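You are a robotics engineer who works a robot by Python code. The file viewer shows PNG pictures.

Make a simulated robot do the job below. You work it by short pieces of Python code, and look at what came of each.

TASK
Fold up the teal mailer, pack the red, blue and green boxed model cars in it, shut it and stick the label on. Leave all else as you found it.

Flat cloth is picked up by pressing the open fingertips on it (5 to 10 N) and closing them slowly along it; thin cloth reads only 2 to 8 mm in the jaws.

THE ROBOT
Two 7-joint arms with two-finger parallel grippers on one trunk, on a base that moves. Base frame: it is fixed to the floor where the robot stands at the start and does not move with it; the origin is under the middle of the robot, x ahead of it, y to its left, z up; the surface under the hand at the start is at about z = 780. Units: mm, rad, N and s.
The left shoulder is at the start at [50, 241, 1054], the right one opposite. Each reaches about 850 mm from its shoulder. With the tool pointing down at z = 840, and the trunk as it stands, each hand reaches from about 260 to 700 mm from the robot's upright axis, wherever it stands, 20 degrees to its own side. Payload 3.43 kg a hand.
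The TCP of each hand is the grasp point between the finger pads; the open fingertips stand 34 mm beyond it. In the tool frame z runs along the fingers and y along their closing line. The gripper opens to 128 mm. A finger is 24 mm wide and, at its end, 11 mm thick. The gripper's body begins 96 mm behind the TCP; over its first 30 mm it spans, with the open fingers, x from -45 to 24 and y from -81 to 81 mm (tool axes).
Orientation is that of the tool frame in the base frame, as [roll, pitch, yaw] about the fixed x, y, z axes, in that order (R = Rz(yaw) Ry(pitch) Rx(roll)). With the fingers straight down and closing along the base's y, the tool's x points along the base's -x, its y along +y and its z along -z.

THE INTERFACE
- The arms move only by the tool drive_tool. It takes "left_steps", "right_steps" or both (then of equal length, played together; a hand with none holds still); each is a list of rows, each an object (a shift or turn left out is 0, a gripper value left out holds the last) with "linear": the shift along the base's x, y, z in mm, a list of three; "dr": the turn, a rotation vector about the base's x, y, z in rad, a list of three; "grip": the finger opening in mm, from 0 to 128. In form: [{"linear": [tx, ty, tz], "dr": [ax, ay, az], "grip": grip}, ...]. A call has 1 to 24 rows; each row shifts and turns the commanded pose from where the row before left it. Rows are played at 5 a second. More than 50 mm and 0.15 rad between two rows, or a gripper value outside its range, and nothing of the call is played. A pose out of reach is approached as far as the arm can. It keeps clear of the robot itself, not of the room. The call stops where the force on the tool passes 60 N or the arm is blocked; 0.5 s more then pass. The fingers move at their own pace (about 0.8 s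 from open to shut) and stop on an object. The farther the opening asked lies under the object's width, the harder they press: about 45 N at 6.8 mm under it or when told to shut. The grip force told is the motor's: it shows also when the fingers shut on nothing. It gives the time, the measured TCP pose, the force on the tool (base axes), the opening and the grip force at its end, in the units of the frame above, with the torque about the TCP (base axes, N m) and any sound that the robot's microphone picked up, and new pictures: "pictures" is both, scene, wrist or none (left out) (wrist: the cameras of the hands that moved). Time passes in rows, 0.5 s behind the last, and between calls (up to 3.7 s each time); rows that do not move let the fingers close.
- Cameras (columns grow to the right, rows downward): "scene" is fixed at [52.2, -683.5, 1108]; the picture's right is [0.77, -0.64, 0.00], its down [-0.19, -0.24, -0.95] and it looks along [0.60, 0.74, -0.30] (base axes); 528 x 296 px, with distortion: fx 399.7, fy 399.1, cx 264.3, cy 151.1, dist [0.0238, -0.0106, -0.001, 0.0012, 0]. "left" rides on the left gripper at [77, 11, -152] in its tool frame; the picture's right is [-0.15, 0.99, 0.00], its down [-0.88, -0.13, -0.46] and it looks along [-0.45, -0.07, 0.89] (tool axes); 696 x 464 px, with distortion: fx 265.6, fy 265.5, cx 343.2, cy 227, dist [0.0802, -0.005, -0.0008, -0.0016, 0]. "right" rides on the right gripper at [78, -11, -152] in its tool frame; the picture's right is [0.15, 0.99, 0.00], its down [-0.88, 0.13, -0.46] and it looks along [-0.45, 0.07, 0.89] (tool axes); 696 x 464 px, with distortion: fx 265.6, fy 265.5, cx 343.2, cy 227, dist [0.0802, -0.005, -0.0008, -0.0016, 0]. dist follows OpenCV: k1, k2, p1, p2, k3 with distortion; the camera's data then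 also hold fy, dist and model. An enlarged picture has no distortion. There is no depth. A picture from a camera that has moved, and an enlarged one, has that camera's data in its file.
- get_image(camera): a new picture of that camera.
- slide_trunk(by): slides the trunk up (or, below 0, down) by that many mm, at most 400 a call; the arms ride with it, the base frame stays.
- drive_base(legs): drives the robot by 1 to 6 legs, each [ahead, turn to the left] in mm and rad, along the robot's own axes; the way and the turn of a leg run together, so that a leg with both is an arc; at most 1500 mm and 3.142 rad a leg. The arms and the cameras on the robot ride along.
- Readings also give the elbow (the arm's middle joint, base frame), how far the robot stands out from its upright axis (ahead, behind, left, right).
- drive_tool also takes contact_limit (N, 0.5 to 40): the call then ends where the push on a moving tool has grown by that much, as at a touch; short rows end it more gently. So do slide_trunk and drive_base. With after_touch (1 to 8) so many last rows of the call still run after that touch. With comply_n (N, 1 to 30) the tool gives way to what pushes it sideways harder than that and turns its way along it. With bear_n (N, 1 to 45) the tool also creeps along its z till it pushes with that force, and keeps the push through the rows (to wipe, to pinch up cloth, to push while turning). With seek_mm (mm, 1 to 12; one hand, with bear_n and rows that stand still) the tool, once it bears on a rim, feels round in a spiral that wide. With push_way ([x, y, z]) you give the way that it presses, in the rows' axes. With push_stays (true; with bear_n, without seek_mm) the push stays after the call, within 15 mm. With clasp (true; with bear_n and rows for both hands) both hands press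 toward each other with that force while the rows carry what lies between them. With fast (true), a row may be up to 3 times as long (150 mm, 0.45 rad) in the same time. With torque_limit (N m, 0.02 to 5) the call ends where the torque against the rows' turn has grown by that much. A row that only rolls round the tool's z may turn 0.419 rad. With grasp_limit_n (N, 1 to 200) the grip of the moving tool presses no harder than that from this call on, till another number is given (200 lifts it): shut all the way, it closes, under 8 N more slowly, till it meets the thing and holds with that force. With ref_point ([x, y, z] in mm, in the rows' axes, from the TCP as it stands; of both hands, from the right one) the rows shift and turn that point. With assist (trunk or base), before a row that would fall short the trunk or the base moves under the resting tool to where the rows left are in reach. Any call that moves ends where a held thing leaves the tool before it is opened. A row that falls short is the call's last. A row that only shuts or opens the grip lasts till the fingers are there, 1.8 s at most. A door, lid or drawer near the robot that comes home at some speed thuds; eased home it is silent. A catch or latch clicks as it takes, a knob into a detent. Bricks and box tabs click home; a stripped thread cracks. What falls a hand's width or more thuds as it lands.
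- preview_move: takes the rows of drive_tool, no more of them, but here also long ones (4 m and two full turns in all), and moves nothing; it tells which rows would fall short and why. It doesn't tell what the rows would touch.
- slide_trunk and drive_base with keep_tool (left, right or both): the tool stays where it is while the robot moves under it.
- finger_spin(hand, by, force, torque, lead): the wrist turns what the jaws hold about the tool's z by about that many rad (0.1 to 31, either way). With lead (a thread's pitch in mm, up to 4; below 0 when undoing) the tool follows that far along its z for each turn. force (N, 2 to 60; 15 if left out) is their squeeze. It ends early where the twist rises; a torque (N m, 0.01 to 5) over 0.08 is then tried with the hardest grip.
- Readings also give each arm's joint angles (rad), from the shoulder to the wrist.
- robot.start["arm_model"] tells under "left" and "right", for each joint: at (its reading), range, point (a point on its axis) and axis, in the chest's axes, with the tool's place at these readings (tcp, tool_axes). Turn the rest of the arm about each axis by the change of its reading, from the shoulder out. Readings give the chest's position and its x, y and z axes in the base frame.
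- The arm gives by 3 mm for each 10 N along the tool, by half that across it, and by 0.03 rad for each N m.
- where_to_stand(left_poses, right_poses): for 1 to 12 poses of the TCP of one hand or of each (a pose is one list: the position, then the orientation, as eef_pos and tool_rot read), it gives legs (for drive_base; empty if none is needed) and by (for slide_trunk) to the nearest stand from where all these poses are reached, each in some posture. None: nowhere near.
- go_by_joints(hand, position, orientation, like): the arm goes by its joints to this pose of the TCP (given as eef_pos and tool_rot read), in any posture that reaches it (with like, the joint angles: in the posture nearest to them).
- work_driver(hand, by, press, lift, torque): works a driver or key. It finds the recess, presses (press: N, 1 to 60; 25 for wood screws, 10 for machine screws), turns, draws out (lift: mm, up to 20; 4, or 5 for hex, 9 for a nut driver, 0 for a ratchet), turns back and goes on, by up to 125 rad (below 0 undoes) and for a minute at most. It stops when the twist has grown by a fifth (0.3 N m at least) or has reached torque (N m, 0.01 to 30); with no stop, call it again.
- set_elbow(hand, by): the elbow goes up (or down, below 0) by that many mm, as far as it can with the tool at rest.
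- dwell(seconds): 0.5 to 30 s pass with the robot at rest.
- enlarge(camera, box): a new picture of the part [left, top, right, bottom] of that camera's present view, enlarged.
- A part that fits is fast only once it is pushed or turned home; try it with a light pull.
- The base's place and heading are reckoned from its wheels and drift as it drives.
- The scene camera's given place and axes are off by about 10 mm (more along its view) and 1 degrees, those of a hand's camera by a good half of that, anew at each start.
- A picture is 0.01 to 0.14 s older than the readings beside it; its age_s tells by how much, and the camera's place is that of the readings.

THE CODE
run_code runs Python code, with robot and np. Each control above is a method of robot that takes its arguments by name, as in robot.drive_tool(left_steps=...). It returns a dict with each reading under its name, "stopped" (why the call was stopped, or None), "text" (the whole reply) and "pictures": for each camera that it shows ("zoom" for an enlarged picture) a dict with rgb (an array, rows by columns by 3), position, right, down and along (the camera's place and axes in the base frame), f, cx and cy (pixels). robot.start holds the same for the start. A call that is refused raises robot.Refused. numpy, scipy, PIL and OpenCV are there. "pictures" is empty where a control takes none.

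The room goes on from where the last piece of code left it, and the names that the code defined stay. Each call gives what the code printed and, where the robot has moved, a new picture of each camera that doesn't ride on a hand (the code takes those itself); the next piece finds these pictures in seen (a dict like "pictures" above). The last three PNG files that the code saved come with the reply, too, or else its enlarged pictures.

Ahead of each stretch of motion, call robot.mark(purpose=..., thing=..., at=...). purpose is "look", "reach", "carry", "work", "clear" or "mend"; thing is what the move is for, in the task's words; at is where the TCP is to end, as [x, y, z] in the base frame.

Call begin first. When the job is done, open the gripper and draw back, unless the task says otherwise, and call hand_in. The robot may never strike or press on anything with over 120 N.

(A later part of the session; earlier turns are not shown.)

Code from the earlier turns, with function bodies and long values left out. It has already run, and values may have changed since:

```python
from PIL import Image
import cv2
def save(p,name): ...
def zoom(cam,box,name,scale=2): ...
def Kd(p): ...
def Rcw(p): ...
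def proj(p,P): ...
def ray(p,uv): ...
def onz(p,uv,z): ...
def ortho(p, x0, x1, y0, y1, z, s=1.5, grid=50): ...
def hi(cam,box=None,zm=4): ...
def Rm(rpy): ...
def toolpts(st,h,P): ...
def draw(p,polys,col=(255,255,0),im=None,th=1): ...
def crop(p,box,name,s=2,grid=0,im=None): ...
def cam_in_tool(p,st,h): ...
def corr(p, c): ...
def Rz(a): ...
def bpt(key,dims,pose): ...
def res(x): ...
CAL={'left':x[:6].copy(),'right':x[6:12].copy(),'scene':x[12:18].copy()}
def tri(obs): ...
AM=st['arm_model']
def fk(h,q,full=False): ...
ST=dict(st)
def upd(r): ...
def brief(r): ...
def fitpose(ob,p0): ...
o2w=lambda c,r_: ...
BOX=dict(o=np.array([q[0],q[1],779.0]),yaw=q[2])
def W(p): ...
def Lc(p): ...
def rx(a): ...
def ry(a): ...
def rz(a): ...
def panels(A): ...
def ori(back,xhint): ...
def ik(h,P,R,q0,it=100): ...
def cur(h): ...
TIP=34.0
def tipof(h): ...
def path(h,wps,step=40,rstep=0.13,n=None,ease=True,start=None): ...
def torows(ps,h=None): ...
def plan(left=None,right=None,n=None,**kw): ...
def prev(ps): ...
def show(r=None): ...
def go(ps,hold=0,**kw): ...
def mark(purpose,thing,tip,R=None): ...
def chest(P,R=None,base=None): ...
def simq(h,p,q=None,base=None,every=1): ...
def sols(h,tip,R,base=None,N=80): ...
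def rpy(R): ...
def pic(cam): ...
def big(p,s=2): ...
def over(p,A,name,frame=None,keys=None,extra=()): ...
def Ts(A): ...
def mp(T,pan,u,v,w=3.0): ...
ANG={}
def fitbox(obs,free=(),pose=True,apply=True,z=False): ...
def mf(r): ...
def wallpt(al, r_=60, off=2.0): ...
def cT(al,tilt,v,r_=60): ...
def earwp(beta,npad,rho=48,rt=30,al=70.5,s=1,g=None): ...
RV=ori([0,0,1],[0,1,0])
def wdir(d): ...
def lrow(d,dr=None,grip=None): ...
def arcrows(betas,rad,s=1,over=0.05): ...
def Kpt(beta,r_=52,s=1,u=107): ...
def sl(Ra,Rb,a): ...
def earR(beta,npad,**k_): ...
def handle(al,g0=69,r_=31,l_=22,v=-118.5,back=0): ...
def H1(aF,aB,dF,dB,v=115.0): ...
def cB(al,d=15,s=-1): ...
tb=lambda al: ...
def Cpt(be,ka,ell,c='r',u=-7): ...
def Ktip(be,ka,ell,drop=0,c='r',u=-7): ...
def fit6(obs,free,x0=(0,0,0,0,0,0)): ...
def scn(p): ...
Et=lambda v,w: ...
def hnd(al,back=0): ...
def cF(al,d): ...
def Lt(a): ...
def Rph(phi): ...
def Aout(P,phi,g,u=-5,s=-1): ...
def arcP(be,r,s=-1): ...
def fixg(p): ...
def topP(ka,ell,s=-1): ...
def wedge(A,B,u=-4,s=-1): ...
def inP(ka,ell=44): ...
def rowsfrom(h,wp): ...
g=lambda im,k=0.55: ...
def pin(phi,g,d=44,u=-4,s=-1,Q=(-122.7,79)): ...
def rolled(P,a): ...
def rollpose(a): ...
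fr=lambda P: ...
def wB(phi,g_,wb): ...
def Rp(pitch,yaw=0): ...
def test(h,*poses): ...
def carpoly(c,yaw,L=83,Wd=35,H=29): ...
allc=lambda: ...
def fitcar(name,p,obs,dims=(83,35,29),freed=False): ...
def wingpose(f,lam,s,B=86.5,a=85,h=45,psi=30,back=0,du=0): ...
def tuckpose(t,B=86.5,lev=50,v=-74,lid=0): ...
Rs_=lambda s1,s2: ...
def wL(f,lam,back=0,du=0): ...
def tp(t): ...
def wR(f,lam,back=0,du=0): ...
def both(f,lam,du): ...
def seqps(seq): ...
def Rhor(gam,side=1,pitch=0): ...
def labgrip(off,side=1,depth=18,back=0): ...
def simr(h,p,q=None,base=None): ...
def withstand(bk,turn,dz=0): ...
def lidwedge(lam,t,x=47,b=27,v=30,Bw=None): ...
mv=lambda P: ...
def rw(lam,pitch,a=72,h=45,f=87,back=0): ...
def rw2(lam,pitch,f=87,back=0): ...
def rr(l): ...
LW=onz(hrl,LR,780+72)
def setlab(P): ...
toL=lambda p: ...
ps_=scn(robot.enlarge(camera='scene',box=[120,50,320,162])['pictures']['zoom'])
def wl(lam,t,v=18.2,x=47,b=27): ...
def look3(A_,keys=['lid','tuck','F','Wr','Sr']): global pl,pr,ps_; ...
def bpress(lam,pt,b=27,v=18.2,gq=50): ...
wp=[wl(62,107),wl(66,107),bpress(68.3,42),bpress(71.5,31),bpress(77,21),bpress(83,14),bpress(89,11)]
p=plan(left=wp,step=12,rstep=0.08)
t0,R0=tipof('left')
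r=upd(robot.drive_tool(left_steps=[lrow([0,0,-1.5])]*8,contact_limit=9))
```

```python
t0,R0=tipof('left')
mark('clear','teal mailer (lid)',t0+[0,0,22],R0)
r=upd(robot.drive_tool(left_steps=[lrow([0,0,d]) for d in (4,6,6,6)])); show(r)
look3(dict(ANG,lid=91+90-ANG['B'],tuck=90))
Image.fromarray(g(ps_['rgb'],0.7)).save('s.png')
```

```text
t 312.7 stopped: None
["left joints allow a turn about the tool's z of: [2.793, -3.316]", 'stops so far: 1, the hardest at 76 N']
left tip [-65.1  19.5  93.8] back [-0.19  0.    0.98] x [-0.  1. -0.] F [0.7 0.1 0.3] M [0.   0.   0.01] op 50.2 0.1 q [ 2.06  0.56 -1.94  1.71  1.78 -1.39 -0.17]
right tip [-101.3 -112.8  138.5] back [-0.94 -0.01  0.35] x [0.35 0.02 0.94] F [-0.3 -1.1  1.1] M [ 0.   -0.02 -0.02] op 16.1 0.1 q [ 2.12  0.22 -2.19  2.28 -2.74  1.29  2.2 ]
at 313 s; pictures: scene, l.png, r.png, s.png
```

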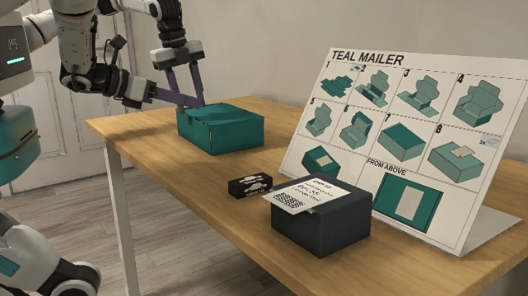

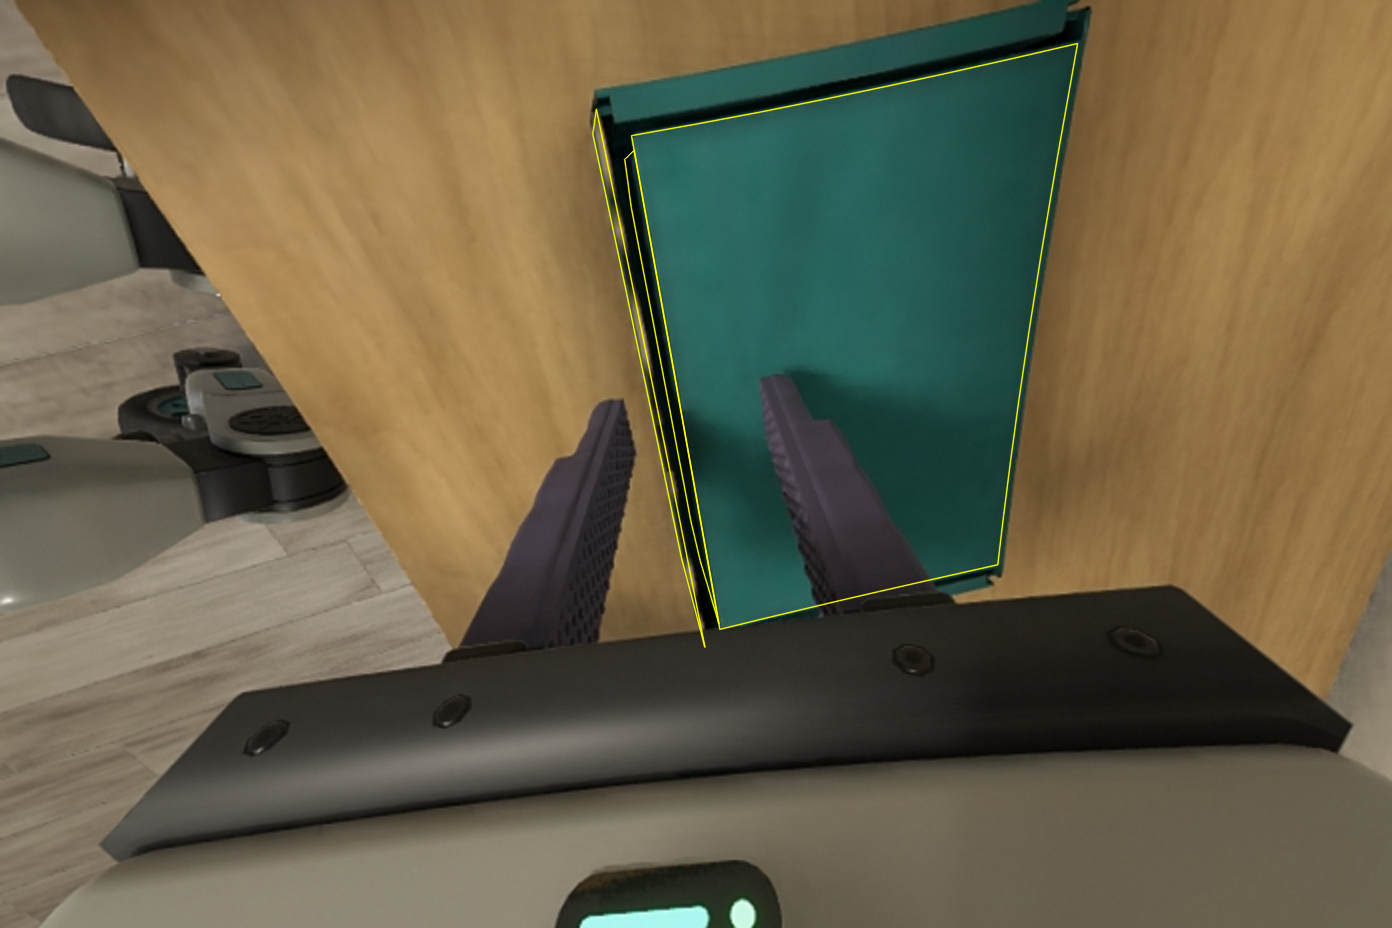

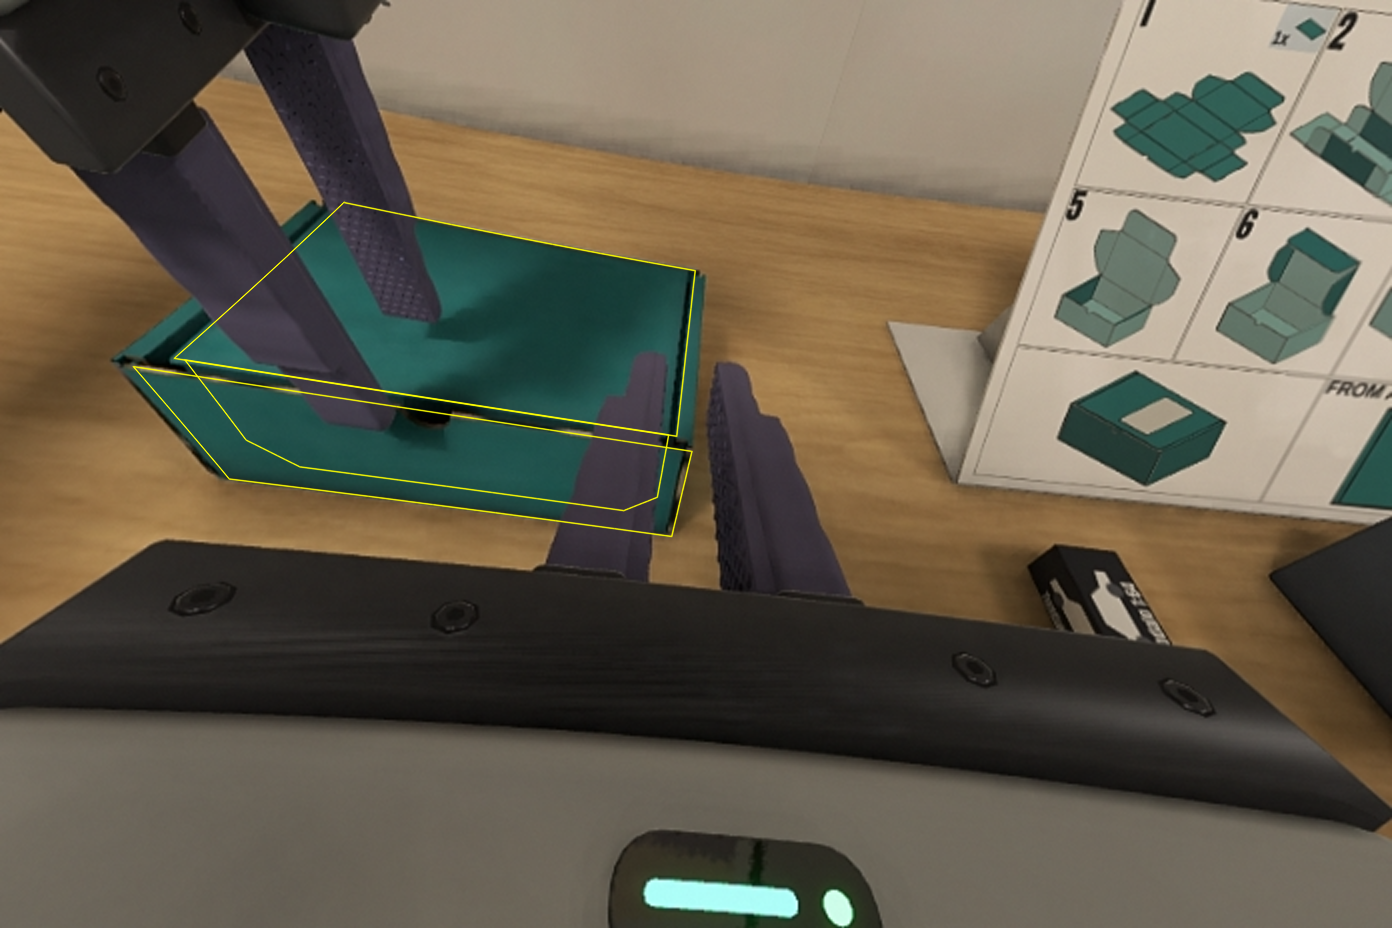

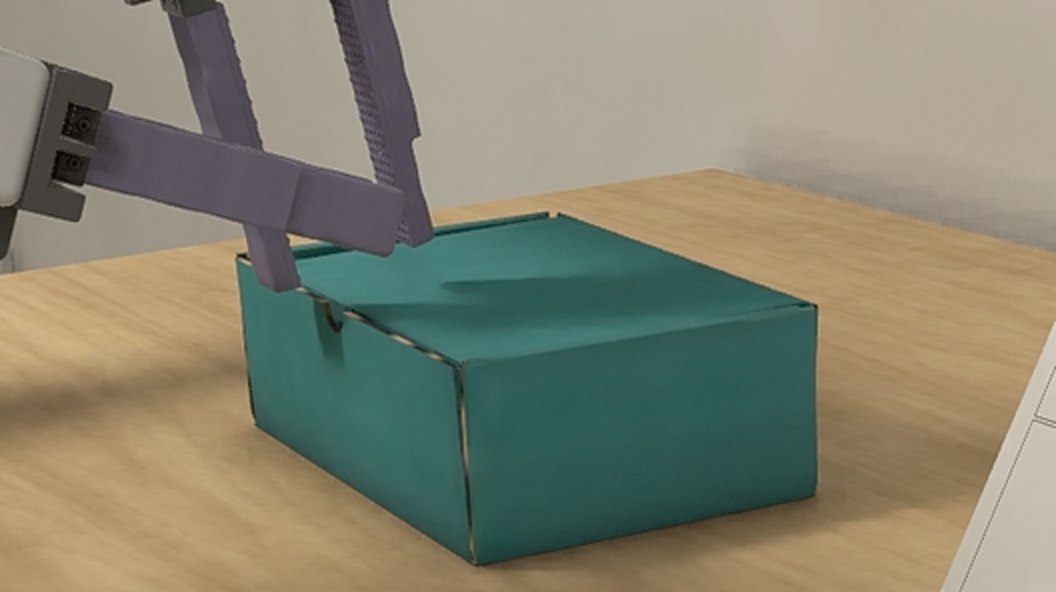

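```python
z=robot.enlarge(camera='scene',box=[290,110,520,250])['pictures']['zoom']; Image.fromarray(g(big(z,2)['rgb'],0.8)).save('a.png')
z=robot.enlarge(camera='scene',box=[362,118,512,248])['pictures']['zoom']; Image.fromarray(g(big(z,3)['rgb'],0.8)).save('b.png')
setlab(LW)
z=big(scn(robot.enlarge(camera='scene',box=[240,160,400,260])['pictures']['zoom']),2)
Image.fromarray(draw(z,[np.r_[LW,LW[:1]]])).save('c.png'); print(LW, Lc(LW))
```

```text
{'c': array([-116.495, -567.176,   72.   ]), 'yaw': np.float64(0.06271779224222383), 'L': 115.4, 'Wd': 76}
[[ 403.338 -249.486  852.   ]
 [ 396.156 -324.573  852.   ]
 [ 510.959 -336.834  852.   ]
 [ 518.448 -261.365  852.   ]] [[-176.888 -533.181   72.   ]
 [-171.464 -608.416   72.   ]
 [ -56.221 -601.385   72.   ]
 [ -61.407 -525.723   72.   ]]
at 313 s; pictures: a.png, b.png, c.png
```

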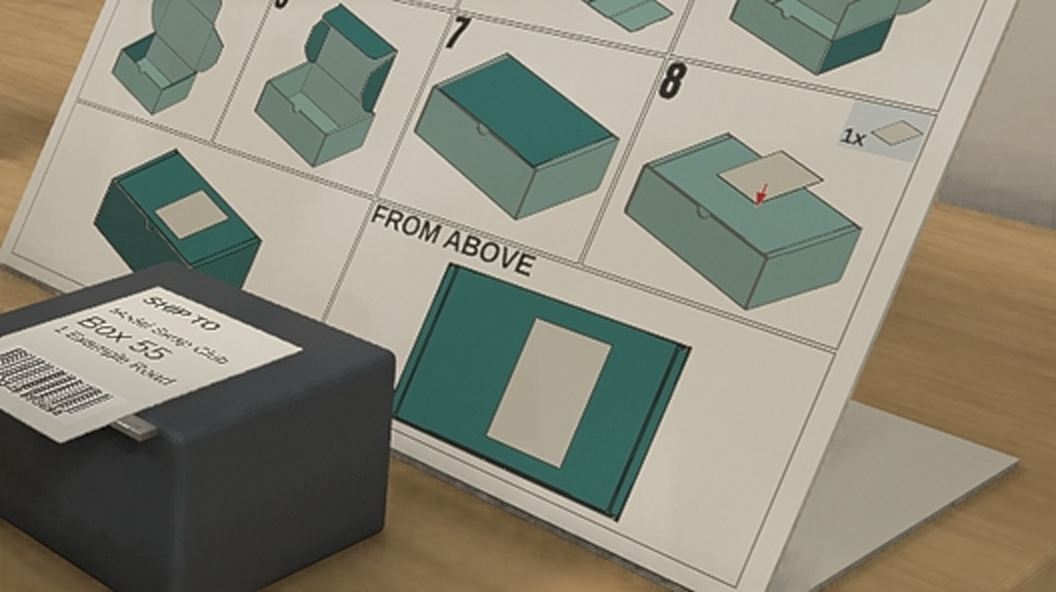

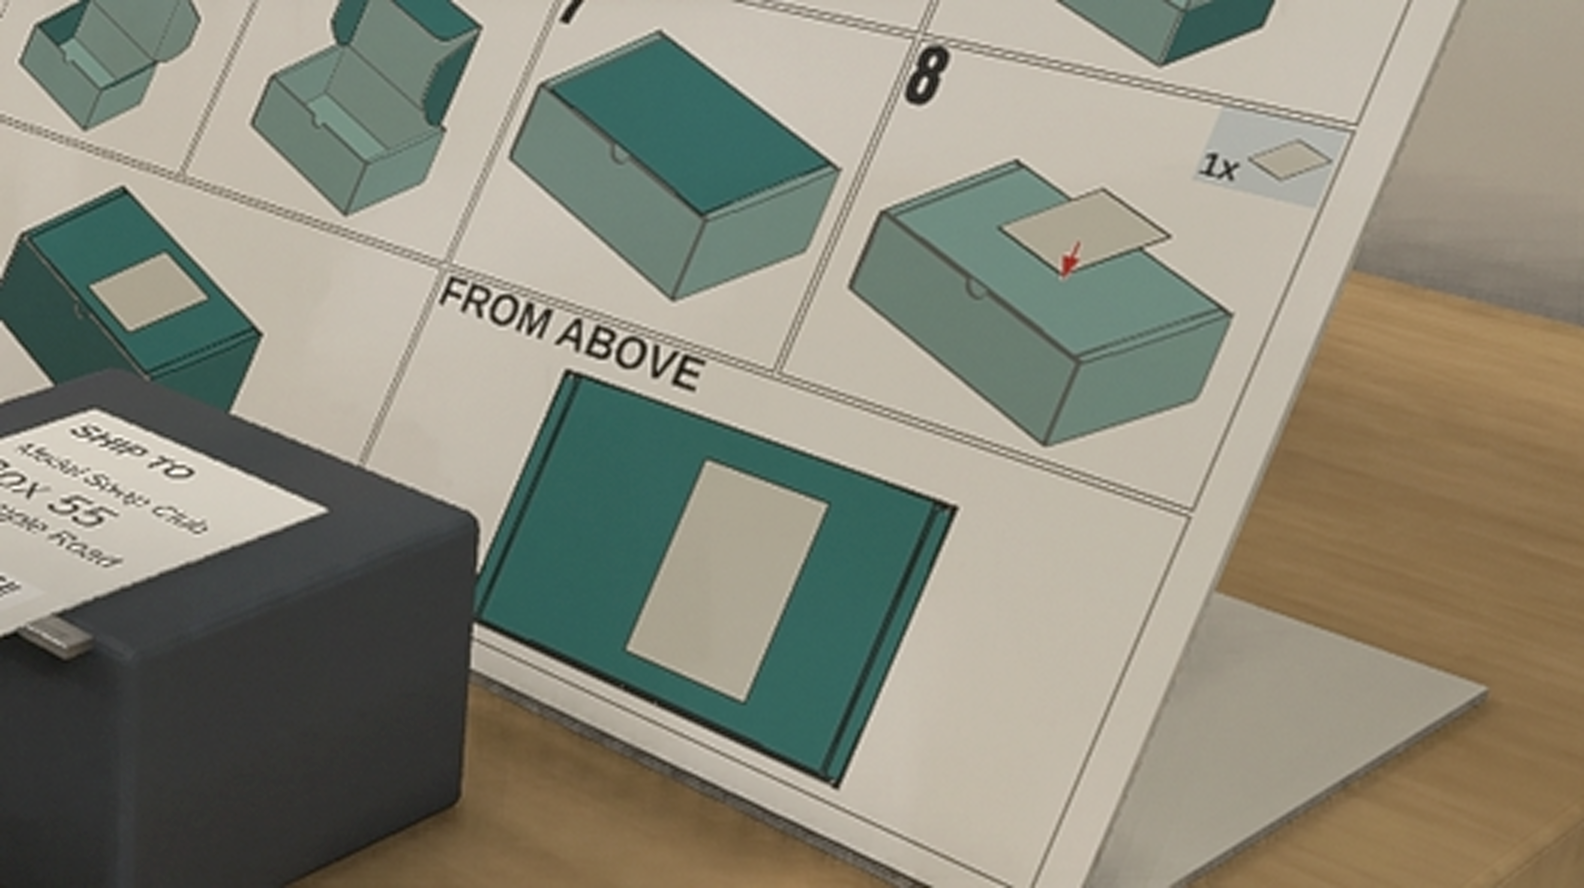

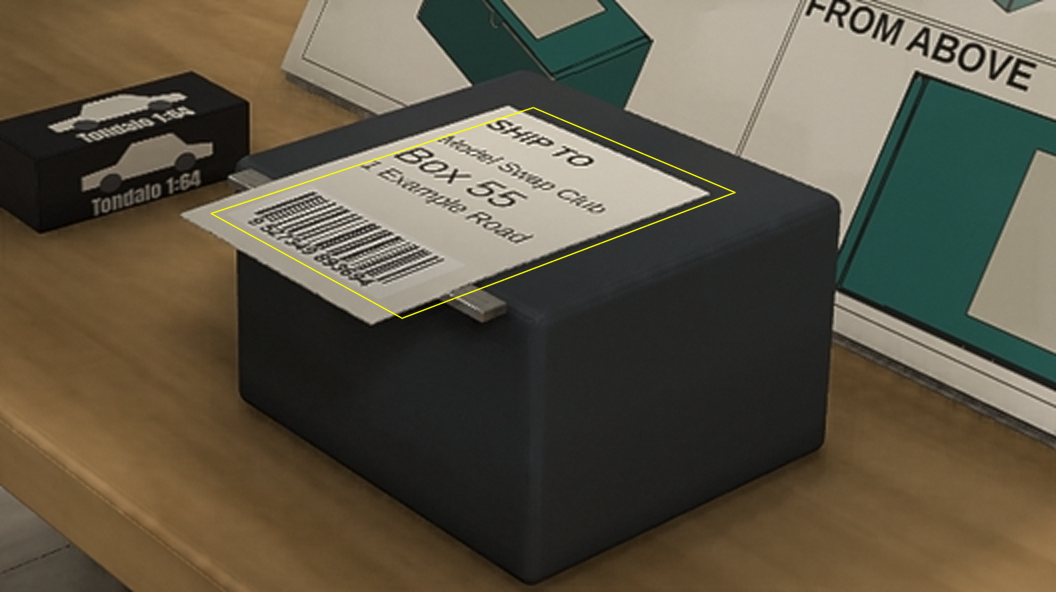

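```python
z=robot.enlarge(camera='scene',box=[362,160,450,234])['pictures']['zoom']; zb=big(z,3); im=g(zb['rgb'],0.8); Image.fromarray(im).save('a.png'); print(im.shape)
src=np.float32([[567,370],[957,507],[837,787],[463,620]]); dst=np.float32([[-122.5,80],[122.5,80],[122.5,-80],[-122.5,-80]])
H=cv2.getPerspectiveTransform(src,dst); L=cv2.perspectiveTransform(np.float32([[[706,460],[829,502],[745,703],[626,651]]]),H)[0]; print(L,L.mean(0))
```

```text
(888, 1584, 3)
[[-18.703  58.226]
 [ 57.18   59.63 ]
 [ 57.915 -58.592]
 [-18.477 -58.376]] [19.479  0.222]
at 313 s; pictures: a.png
```

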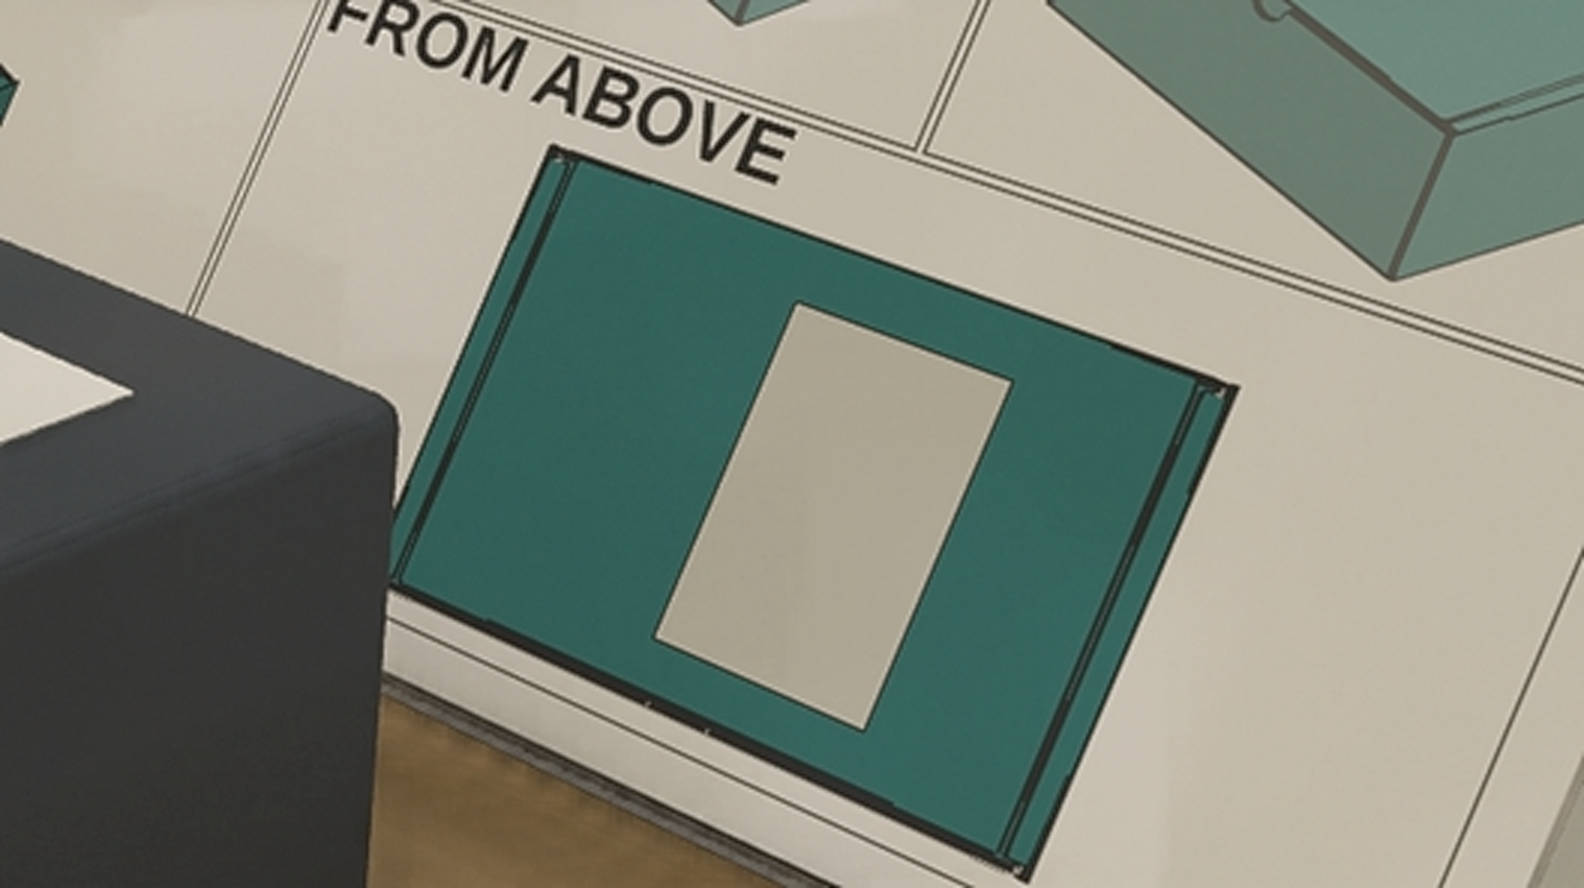

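```python
src=np.float32([[553,145],[1240,386],[1028,882],[365.6,578]])
H=cv2.getPerspectiveTransform(src,dst); L=cv2.perspectiveTransform(np.float32([[[796,302],[1014,380],[865,732],[654,637],[648,704],[707,731]]]),H)[0]; print(L,L[:4].mean(0))
c0=np.array(ST['chest position']); Cc=np.array(ST['chest axes']).T
print(np.array(AM['right']['range']))
tipP,RP=labgrip(0,-1,back=60); print(tipP,RP.round(2))
q0=np.array(ST['right_joint angles'])
for side in (-1,1):
    tp,Rp=labgrip(0,side,back=60)
    S=sols('right',tp,Rp,N=60); seen_=[]
    for m_,q_,el in S:
        if all(np.abs(q_-s_).max()>0.5 for s_ in seen_): seen_.append(q_); print(side,round(m_,2),q_.round(2),toL(el).round(0),'dq',np.abs(q_-q0).max().round(2))
```

```text
[[-18.347  58.151]
 [ 58.191  58.608]
 [ 58.772 -59.026]
 [-17.626 -58.655]
 [-10.427 -78.956]
 [ 11.47  -78.946]] [20.247 -0.23 ]
[[-1.152  2.967]
 [-0.401  2.566]
 [-2.566  2.566]
 [ 0.035  2.513]
 [-2.862  2.862]
 [-2.007  2.007]
 [-3.002  3.002]]
[-215.999 -573.425   72.   ] [[ 0.06  0.    1.  ]
 [-1.   -0.    0.06]
 [ 0.   -1.   -0.  ]]
-1 0.89 [-0.2   0.7   0.47  1.62 -1.02  0.71  0.23] [-717. -402.   42.] dq 2.66
-1 0.89 [ 0.72  1.57 -1.39  1.62  1.05  0.73 -1.2 ] [-708. -513.  259.] dq 3.78
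-1 0.89 [-0.21  1.56 -0.45  1.62  1.04  0.72 -1.2 ] [-709. -513.  257.] dq 3.77
-1 0.77 [ 0.34  1.57 -1.01  1.62 -2.1  -0.73  1.94] [-708. -513.  259.] dq 2.02
-1 0.58 [-0.57  1.52 -0.05  1.62 -2.17 -0.69  1.98] [-715. -511.  249.] dq 2.7
-1 0.57 [ 1.33  1.57 -2.    1.62  1.05  0.73 -1.21] [-707. -514.  260.] dq 3.79
-1 0.36 [ 0.5   0.06  1.17  1.62 -2.01  1.65  0.28] [-489. -297.    6.] dq 3.36
-1 0.27 [-0.88  1.97 -0.19  1.62  1.53  1.13 -1.35] [-618. -519.  332.] dq 4.26
-1 0.16 [-1.    1.58  0.31  1.62  1.07  0.74 -1.21] [-706. -514.  262.] dq 3.8
-1 0.09 [ 1.8   0.44  2.48  1.62  2.31  1.89 -1.08] [-414. -436.  320.] dq 5.05
-1 0.05 [-0.22  0.74  0.44  1.62  2.18 -0.68 -2.95] [-723. -408.   50.] dq 5.15
1 0.89 [ 0.59  1.57 -1.27  1.62  1.05  0.73  1.94] [-708. -513.  259.] dq 3.78
1 0.89 [-0.06  0.51  0.6   1.62  1.83 -0.92  0.35] [-677. -368.    7.] dq 4.56
1 0.77 [ 0.69  1.57 -1.36  1.62 -2.09 -0.73 -1.2 ] [-708. -513.  259.] dq 3.4
1 0.76 [-0.2   1.56 -0.46  1.62 -2.11 -0.72 -1.2 ] [-709. -513.  257.] dq 3.4
1 0.67 [ 1.23  1.57 -1.9   1.62  1.05  0.73  1.94] [-707. -514.  260.] dq 3.79
1 0.66 [ 1.23  1.57 -1.9   1.62 -2.09 -0.73 -1.21] [-708. -514.  260.] dq 3.41
1 0.57 [-0.58  1.44  0.03  1.62  0.83  0.62  2.06] [-727. -505.  229.] dq 3.57
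1 0.47 [-0.46  1.17  0.19  1.62  0.17  0.49  2.53] [-749. -476.  159.] dq 2.91
1 0.36 [-0.79  1.76 -0.07  1.62 -1.84 -0.91 -1.31] [-670. -521.  299.] dq 3.51
1 0.24 [ 0.01  0.42  0.68  1.62 -1.43  1.03 -2.77] [-652. -352.   -5.] dq 4.97
1 0.15 [-0.51  1.27  0.14  1.62 -2.71 -0.51 -0.8 ] [-745. -487.  184.] dq 3.01
1 0.05 [ 1.84  0.49  2.52  1.62 -0.9  -1.84 -1.12] [-425. -445.  328.] dq 4.71
at 313 s; pictures: none, as the robot has not moved
```

```python
def jpath(h,qa,qb,n=10):
    for a in np.linspace(0,1,n+1):
        q=qa+(qb-qa)*a; P,R,pts,_=fk(h,q,True); Rl=Rz(-BOX['yaw'])@Cc@R; t=toL(P)+TIP*Rl[:,2]
        body=[toL(P)+Rl@np.array([x,y,-110]) for x in(-45,24) for y in(-81,81)]; cam=toL(P)+Rl@np.array([78,-11,-152])
        print(round(a,1),'tip',t.round(0),'z',Rl[:,2].round(2),'bodymin',min(body,key=lambda b:b[2]).round(0),'cam',cam.round(0),'wrist',toL(pts[5]).round(0),'el',toL(pts[3]).round(0))
tipP,RP=labgrip(0,-1,back=60); tipP=tipP+[-3,6,3]
q1,e=ik('right',*chest(tipP-TIP*RP[:,2],RP),[1.35,1.3,-1.95,1.6,-2.15,-0.62,2.0]); print(q1.round(2),e)
jpath('right',q0,q1)
print(ST['stands out'],ST['robot x, y, heading'])
```

```text
[ 1.29  1.59 -1.96  1.66 -2.08 -0.72  1.92] 7.426376393008619e-06
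0.0 tip [-103. -112.  139.] z [ 0.94  0.01 -0.35] bodymin [-255.  -33.  146.] cam [-249. -101.  277.] wrist [-355. -115.  234.] el [-388. -346.  423.]
0.1 tip [ -96. -129.   99.] z [ 0.87  0.05 -0.5 ] bodymin [-245. -210.  120.] cam [-217. -139.  260.] wrist [-329. -143.  233.] el [-398. -386.  396.]
0.2 tip [ -93. -144.   66.] z [ 0.79  0.13 -0.59] bodymin [-241. -226.   93.] cam [-193. -182.  238.] wrist [-307. -180.  226.] el [-415. -422.  368.]
0.3 tip [ -92. -161.   42.] z [ 0.74  0.23 -0.63] bodymin [-240. -244.   67.] cam [-176. -230.  213.] wrist [-291. -224.  214.] el [-439. -453.  340.]
0.4 tip [ -92. -185.   28.] z [ 0.71  0.33 -0.62] bodymin [-242. -265.   45.] cam [-170. -284.  186.] wrist [-284. -273.  196.] el [-469. -479.  314.]
0.5 tip [ -92. -219.   22.] z [ 0.72  0.4  -0.56] bodymin [-246. -292.   26.] cam [-174. -342.  159.] wrist [-287. -327.  173.] el [-504. -499.  290.]
0.6 tip [ -94. -266.   22.] z [ 0.77  0.43 -0.47] bodymin [-254. -325.   11.] cam [-190. -405.  133.] wrist [-302. -383.  148.] el [-543. -514.  272.]
0.7 tip [-104. -328.   27.] z [ 0.84  0.41 -0.36] bodymin [-268. -367.   -1.] cam [-220. -470.  110.] wrist [-330. -439.  123.] el [-585. -522.  259.]
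0.8 tip [-125. -402.   36.] z [ 0.91  0.33 -0.24] bodymin [-289. -416.   -9.] cam [-265. -536.   93.] wrist [-371. -492.  100.] el [-628. -524.  253.]
0.9 tip [-163. -485.   51.] z [ 0.97  0.21 -0.12] bodymin [-307. -540.  -12.] cam [-325. -600.   84.] wrist [-425. -541.   83.] el [-672. -521.  254.]
1.0 tip [-219. -567.   75.] z [ 1.    0.06 -0.  ] bodymin [-366. -532.   -6.] cam [-400. -657.   86.] wrist [-488. -584.   75.] el [-713. -512.  261.]
[552.0, 280.0, 459.0, 363.0] [86.8, 377.3, -0.486]
at 313 s; pictures: none, as the robot has not moved
```

```python
def jmin(h,qa,qb,n=30):
    o=[]
    for a in np.linspace(0,1,n+1):
        q=qa+(qb-qa)*a; P,R=fk(h,q); Rl=Rz(-BOX['yaw'])@Cc@R; t=toL(P)+TIP*Rl[:,2]
        body=min((toL(P)+Rl@np.array([x,y,-110]))[2] for x in(-45,24) for y in(-81,81)); o.append(np.r_[t,body])
    o=np.array(o); return o[o[:,2].argmin(),:3].round(0),o[:,3].min().round(0),o[:,0].max().round(0)
for tp,gam,pt in [((-235,-560,150),0.06,0),((-235,-560,190),0.06,0),((-235,-560,150),0.06,0.3),((-235,-560,190),0.06,0.4),((-230,-480,150),0.06,0),((-230,-420,150),0.06,0),((-230,-500,160),-0.2,0.2),((-230,-450,160),-0.3,0.2),((-230,-400,160),-0.3,0.2)]:
    R_=Rhor(gam,-1,pt); tp=np.array(tp,float)
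    for seed in ([1.6,1.2,-2.1,1.8,-2.3,-0.5,2.1],[1.0,1.2,-1.6,1.8,-2.3,-0.5,2.1]):
        q1,e=ik('right',*chest(tp-TIP*R_[:,2],R_),seed); print(tp,gam,pt,q1.round(2),round(e,3),jmin('right',q0,q1))
```

```text
[-235. -560.  150.] 0.06 0 [ 1.67  1.8  -2.05  1.84 -2.44 -0.47  2.25] 0.0 (array([ -75., -251.,   97.]), np.float64(67.0), np.float64(-75.0))
[-235. -560.  150.] 0.06 0 [ 0.98  1.77 -1.49  1.84 -2.15 -0.58  2.05] 0.0 (array([ -98., -177.,   58.]), np.float64(34.0), np.float64(-98.0))
[-235. -560.  190.] 0.06 0 [ 1.69  1.84 -1.93  1.89 -2.67 -0.39  2.52] 0.0 (array([ -76., -164.,  130.]), np.float64(107.0), np.float64(-64.0))
[-235. -560.  190.] 0.06 0 [ 1.04  1.82 -1.42  1.89 -2.26 -0.5   2.2 ] 0.0 (array([ -90., -166.,   84.]), np.float64(65.0), np.float64(-88.0))
[-235. -560.  150.] 0.06 0.3 [ 0.58  1.89 -0.96  1.9  -2.66 -0.32  2.71] 0.0 (array([-109., -380.,   89.]), np.float64(55.0), np.float64(-73.0))
[-235. -560.  150.] 0.06 0.3 [ 0.63  1.88 -1.    1.9  -2.74 -0.31  2.78] 0.001 (array([-105., -379.,   98.]), np.float64(62.0), np.float64(-69.0))
[-235. -560.  190.] 0.06 0.4 [ 1.35  1.81 -1.32  1.9  -0.94  0.5   0.94] 0.0 (array([-139., -248.,   60.]), np.float64(119.0), np.float64(-102.0))
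[-235. -560.  190.] 0.06 0.4 [ 0.17  2.17 -0.64  1.9  -2.42 -0.42  2.72] 0.0 (array([-122., -372.,   60.]), np.float64(40.0), np.float64(-87.0))
[-230. -480.  150.] 0.06 0 [ 1.56  1.82 -2.    2.12 -1.89 -0.38  1.65] 0.0 (array([-140., -200.,   48.]), np.float64(55.0), np.float64(-103.0))
[-230. -480.  150.] 0.06 0 [ 0.87  1.79 -1.43  2.12 -1.73 -0.54  1.56] 0.0 (array([-158., -114.,   35.]), np.float64(37.0), np.float64(-103.0))
[-230. -420.  150.] 0.06 0 [ 1.46  1.79 -1.98  2.31 -1.42 -0.44  1.12] 0.0 (array([-190., -147.,   19.]), np.float64(50.0), np.float64(-103.0))
[-230. -420.  150.] 0.06 0 [ 0.93  1.77 -1.51  2.31 -1.41 -0.55  1.15] 0.0 (array([-197.,  -91.,   21.]), np.float64(46.0), np.float64(-103.0))
[-230. -500.  160.] -0.2 0.2 [ 0.98  1.85 -1.31  2.33 -0.37 -0.41  0.37] 0.0 (array([-211., -101.,   20.]), np.float64(77.0), np.float64(-103.0))
[-230. -500.  160.] -0.2 0.2 [ 0.81  1.86 -1.17  2.33 -0.46 -0.43  0.49] 0.0 (array([-210.,  -90.,   21.]), np.float64(75.0), np.float64(-103.0))
[-230. -450.  160.] -0.3 0.2 [-0.17  1.65 -0.26  1.83 -1.77 -0.31  1.77] 0.318 (array([-112., -321.,   42.]), np.float64(6.0), np.float64(-100.0))
[-230. -450.  160.] -0.3 0.2 [-0.42  1.86 -0.18  1.83 -1.56 -0.52  1.72] 0.318 (array([-141., -334.,   14.]), np.float64(-16.0), np.float64(-103.0))
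[-230. -400.  160.] -0.3 0.2 [ 0.18  1.42 -0.56  1.84 -1.76 -0.26  1.55] 0.396 (array([-125.,  -50.,   65.]), np.float64(13.0), np.float64(-90.0))
[-230. -400.  160.] -0.3 0.2 [ 0.18  1.42 -0.56  1.84 -1.76 -0.26  1.55] 0.396 (array([-125.,  -50.,   65.]), np.float64(13.0), np.float64(-90.0))
at 313 s; pictures: none, as the robot has not moved
```

```python
tp=np.array([-240,-560,188.]); R_=Rhor(0.06,-1,0)
q1,e=ik('right',*chest(tp-TIP*R_[:,2],R_),[1.6,1.2,-2.1,1.8,-2.3,-0.5,2.1]); print(q1.round(2),e,jmin('right',q0,q1))
tg,Rg=labgrip(0,-1)
mark('reach','label',tg,Rg)
r=upd(robot.go_by_joints(hand='right',position=W(tp-TIP*R_[:,2]).tolist(),orientation=rpy(R_),like=q1.tolist())); show(r)
pr=big(pic('right'),2); Image.fromarray(draw(pr,[np.r_[LW,LW[:1]]])).save('r.png')
```

```text
[ 1.69  1.86 -1.93  1.89 -2.67 -0.4   2.52] 0.0005072964835026632 (array([ -76., -165.,  130.]), np.float64(105.0), np.float64(-65.0))
t 316.3 stopped: None
['stops so far: 1, the hardest at 76 N']
left tip [-65.2  19.3  93.7] back [-0.19  0.    0.98] x [-0.  1. -0.] F [0.7 0.5 0.4] M [0.03 0.02 0.01] op 50.2 0.0 q [ 2.06  0.56 -1.94  1.71  1.78 -1.39 -0.17]
right tip [-239.8 -560.3  189.3] back [-1.   -0.06  0.  ] x [ 0.06 -1.    0.  ] F [ 0.3  1.  -0.1] M [-0.   -0.03  0.01] op 16.1 0.1 q [ 1.58  1.85 -1.86  1.89 -2.6  -0.42  2.46]
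at 316 s; pictures: scene, r.png
```

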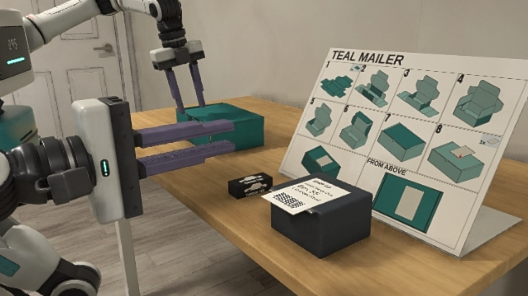

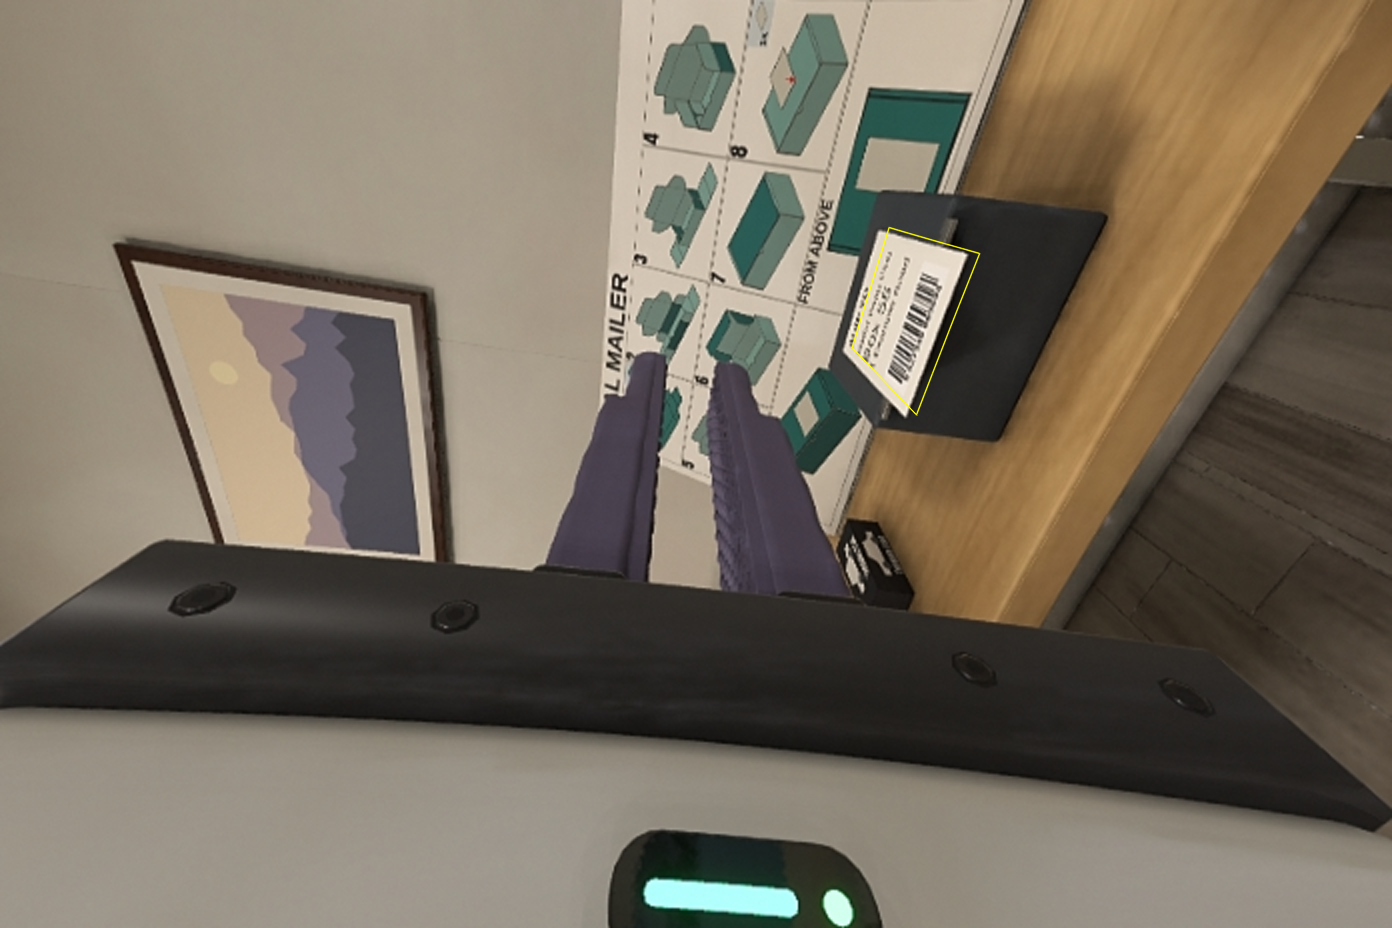

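```python
h1raw=hi('right',[395,80,570,235],6); h1=corr(h1raw,CAL['right'])
def labcorners(p,seed,thr=None):
    gr=cv2.cvtColor(p['rgb'],cv2.COLOR_RGB2GRAY); gr=cv2.GaussianBlur(gr,(0,0),1.0)
    thr=thr or 160
    m=(gr>thr).astype(np.uint8); n,lb=cv2.connectedComponents(m); uv=proj(p,seed)[0].astype(int)
    ids=lb[uv[1]-25:uv[1]+25,uv[0]-25:uv[0]+25].ravel(); ids=ids[ids>0]; k=np.bincount(ids).argmax()
    c=max(cv2.findContours((lb==k).astype(np.uint8),cv2.RETR_EXTERNAL,cv2.CHAIN_APPROX_NONE)[0],key=cv2.contourArea)
    hull=cv2.convexHull(c)
    for eps in np.arange(2,40):
        ap=cv2.approxPolyDP(hull,eps,True)
        if len(ap)<=4: break
    ap=ap[:,0].astype(float); c=c[:,0].astype(float); ls=[]
    for i in range(4):
        a,b=ap[i],ap[(i+1)%4]; d=(b-a)/np.linalg.norm(b-a); s=(c-a)@d/np.linalg.norm(b-a); dist=np.abs((c-a)@np.array([-d[1],d[0]]))
        pts=c[(s>.1)&(s<.9)&(dist<6)]; l=cv2.fitLine(pts.astype(np.float32),cv2.DIST_HUBER,0,.01,.01).ravel(); ls.append(l)
    out=[]
    for i in range(4):
        l1,l2=ls[i-1],ls[i]; t=np.linalg.solve(np.c_[l1[:2],-l2[:2]],l2[2:]-l1[2:]); out.append(l1[2:]+t[0]*l1[:2])
    return np.array(out,float)
C1=labcorners(h1,LW.mean(0)); print(C1)
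im=h1['rgb'].copy(); cv2.polylines(im,[C1.round().astype(np.int32)],True,(255,0,0),1); Image.fromarray(im).save('a.png')
for z_ in (848,852,856,860,864):
    P=Lc(onz(h1,C1,z_)); print(z_-780,P[:,:2].round(1).tolist(),np.linalg.norm(P-np.roll(P,1,0),axis=1).round(1))
```

```text
[[260.325 203.92 ]
 [512.775 277.699]
 [343.455 750.413]
 [162.379 552.586]]
68 [[-30.1, -595.5], [-154.2, -604.9], [-160.4, -523.2], [-36.9, -514.0]] [ 81.8 124.5  82.  123.8]
72 [[-41.6, -596.8], [-162.1, -606.0], [-168.0, -526.7], [-48.2, -517.8]] [ 79.3 120.8  79.5 120.1]
76 [[-53.2, -598.2], [-169.9, -607.0], [-175.7, -530.2], [-59.6, -521.6]] [ 76.9 117.1  77.1 116.4]
80 [[-64.8, -599.5], [-177.8, -608.0], [-183.4, -533.6], [-71.0, -525.3]] [ 74.4 113.4  74.6 112.7]
84 [[-76.3, -600.8], [-185.7, -609.1], [-191.1, -537.1], [-82.3, -529.1]] [ 72.  109.6  72.2 109. ]
at 316 s; pictures: a.png
```

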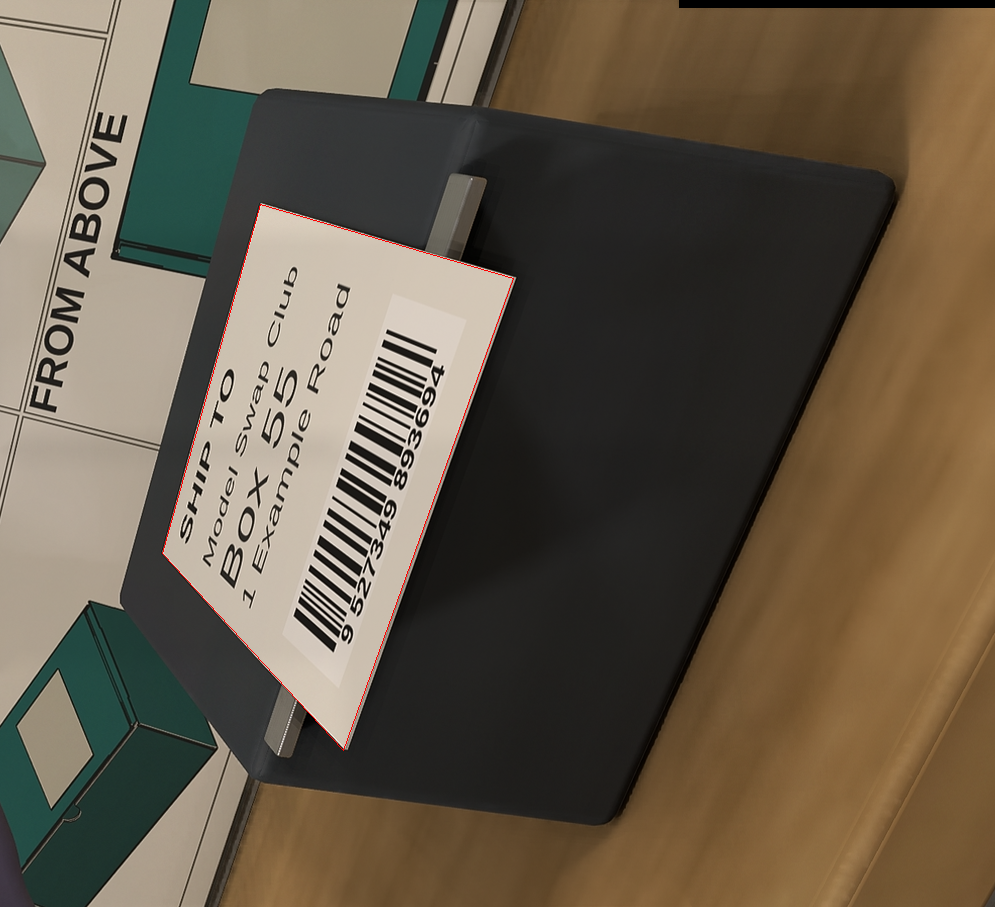

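```python
P=onz(h1,C1,857); LW=P[[2,1,0,3]]; setlab(LW)
tp,Rp=labgrip(0,-1,back=46)
t0,R0=tipof('right')
wr=[(np.array([-230,-566,120.]),sl(R0,Rp,.6),26),(tp,Rp,26)]
wl_=[(np.array([-40,10,130.]),ry(-8)@RV,36),(np.array([42,-14,150.]),ry(-2)@RV,0)]
p=plan(left=wl_,right=wr,step=30); p={h:fixg(v) for h,v in p.items()}; prev(p); print(simr('right',p['right']),simr('left',p['left']))
print([a[2] for a in p['left']],[a[2] for a in p['right']])
```

```text
{'c': array([-117.011, -564.819,   77.   ]), 'yaw': np.float64(0.07470025344785103), 'L': 115.4, 'Wd': 76}
{'left': 6, 'right': 6} every row is in reach
(array([ 1.683,  1.532, -2.343,  1.61 , -2.08 , -0.72 ,  1.947]), np.float64(0.001), np.float64(0.22), np.float64(0.12)) (array([ 1.933,  0.188, -1.881,  0.708,  1.955, -1.667, -0.763]), np.float64(0.0), np.float64(0.34), np.float64(0.26))
[50.0, 45.516231089661794, 37.36392397995597, 27.13812727818261, 16.495724423993348, 5.853321569804088, 0.0] [16.0, 16.0, 21.261138110105804, 26.0, 26.0, 26.0, 26.0]
at 316 s; pictures: scene
```

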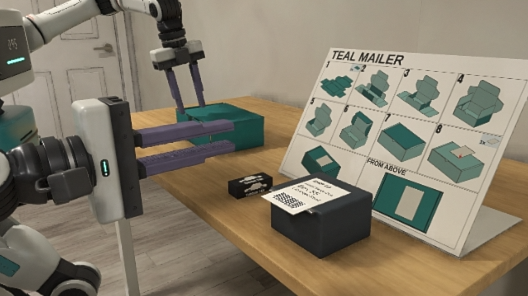

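```python
wl_=[(np.array([-40,10,130.]),ry(-8)@RV,36),(np.array([42,-14,150.]),ry(-2)@RV,2)]
p=plan(left=wl_,right=wr,step=26); p={h:fixg(v) for h,v in p.items()}
mark('reach','label',*labgrip(0,-1))
r=go(p)
h2raw=hi('right',[280,100,440,290],6); h2=corr(h2raw,CAL['right'])
Image.fromarray(draw(h2,[np.r_[LW,LW[:1]]])).save('a.png')
sz=big(scn(robot.enlarge(camera='scene',box=[190,150,350,240])['pictures']['zoom']),2); Image.fromarray(sz['rgb']).save('b.png')
pl=big(pic('left'),2); over(pl,dict(ANG,lid=91.3+90-ANG['B'],tuck=90),'l.png',keys=['lid','F','Sl','Sr'])
```

```text
t 317.9 stopped: None
["left joints allow a turn about the tool's z of: [2.269, -3.84]", "right joints allow a turn about the tool's z of: [1.047, -4.887]", 'stops so far: 1, the hardest at 76 N']
left tip [ 43.  -14.3 150. ] back [-0.03  0.    1.  ] x [ 0.01  1.   -0.  ] F [-0.5  0.1 -0.4] M [-0.02 -0.02 -0.02] op 0.1 34.7 q [ 1.93  0.19 -1.87  0.7   1.95 -1.67 -0.77]
right tip [-202.1 -569.2   76. ] back [-1.   -0.08 -0.  ] x [ 0.08 -1.   -0.  ] F [-0.5 -0.5  0. ] M [-0.01 -0.01 -0.04] op 26.1 0.1 q [ 1.51  1.54 -2.17  1.61 -2.08 -0.72  1.94]
at 318 s; pictures: scene, a.png, b.png, l.png
```

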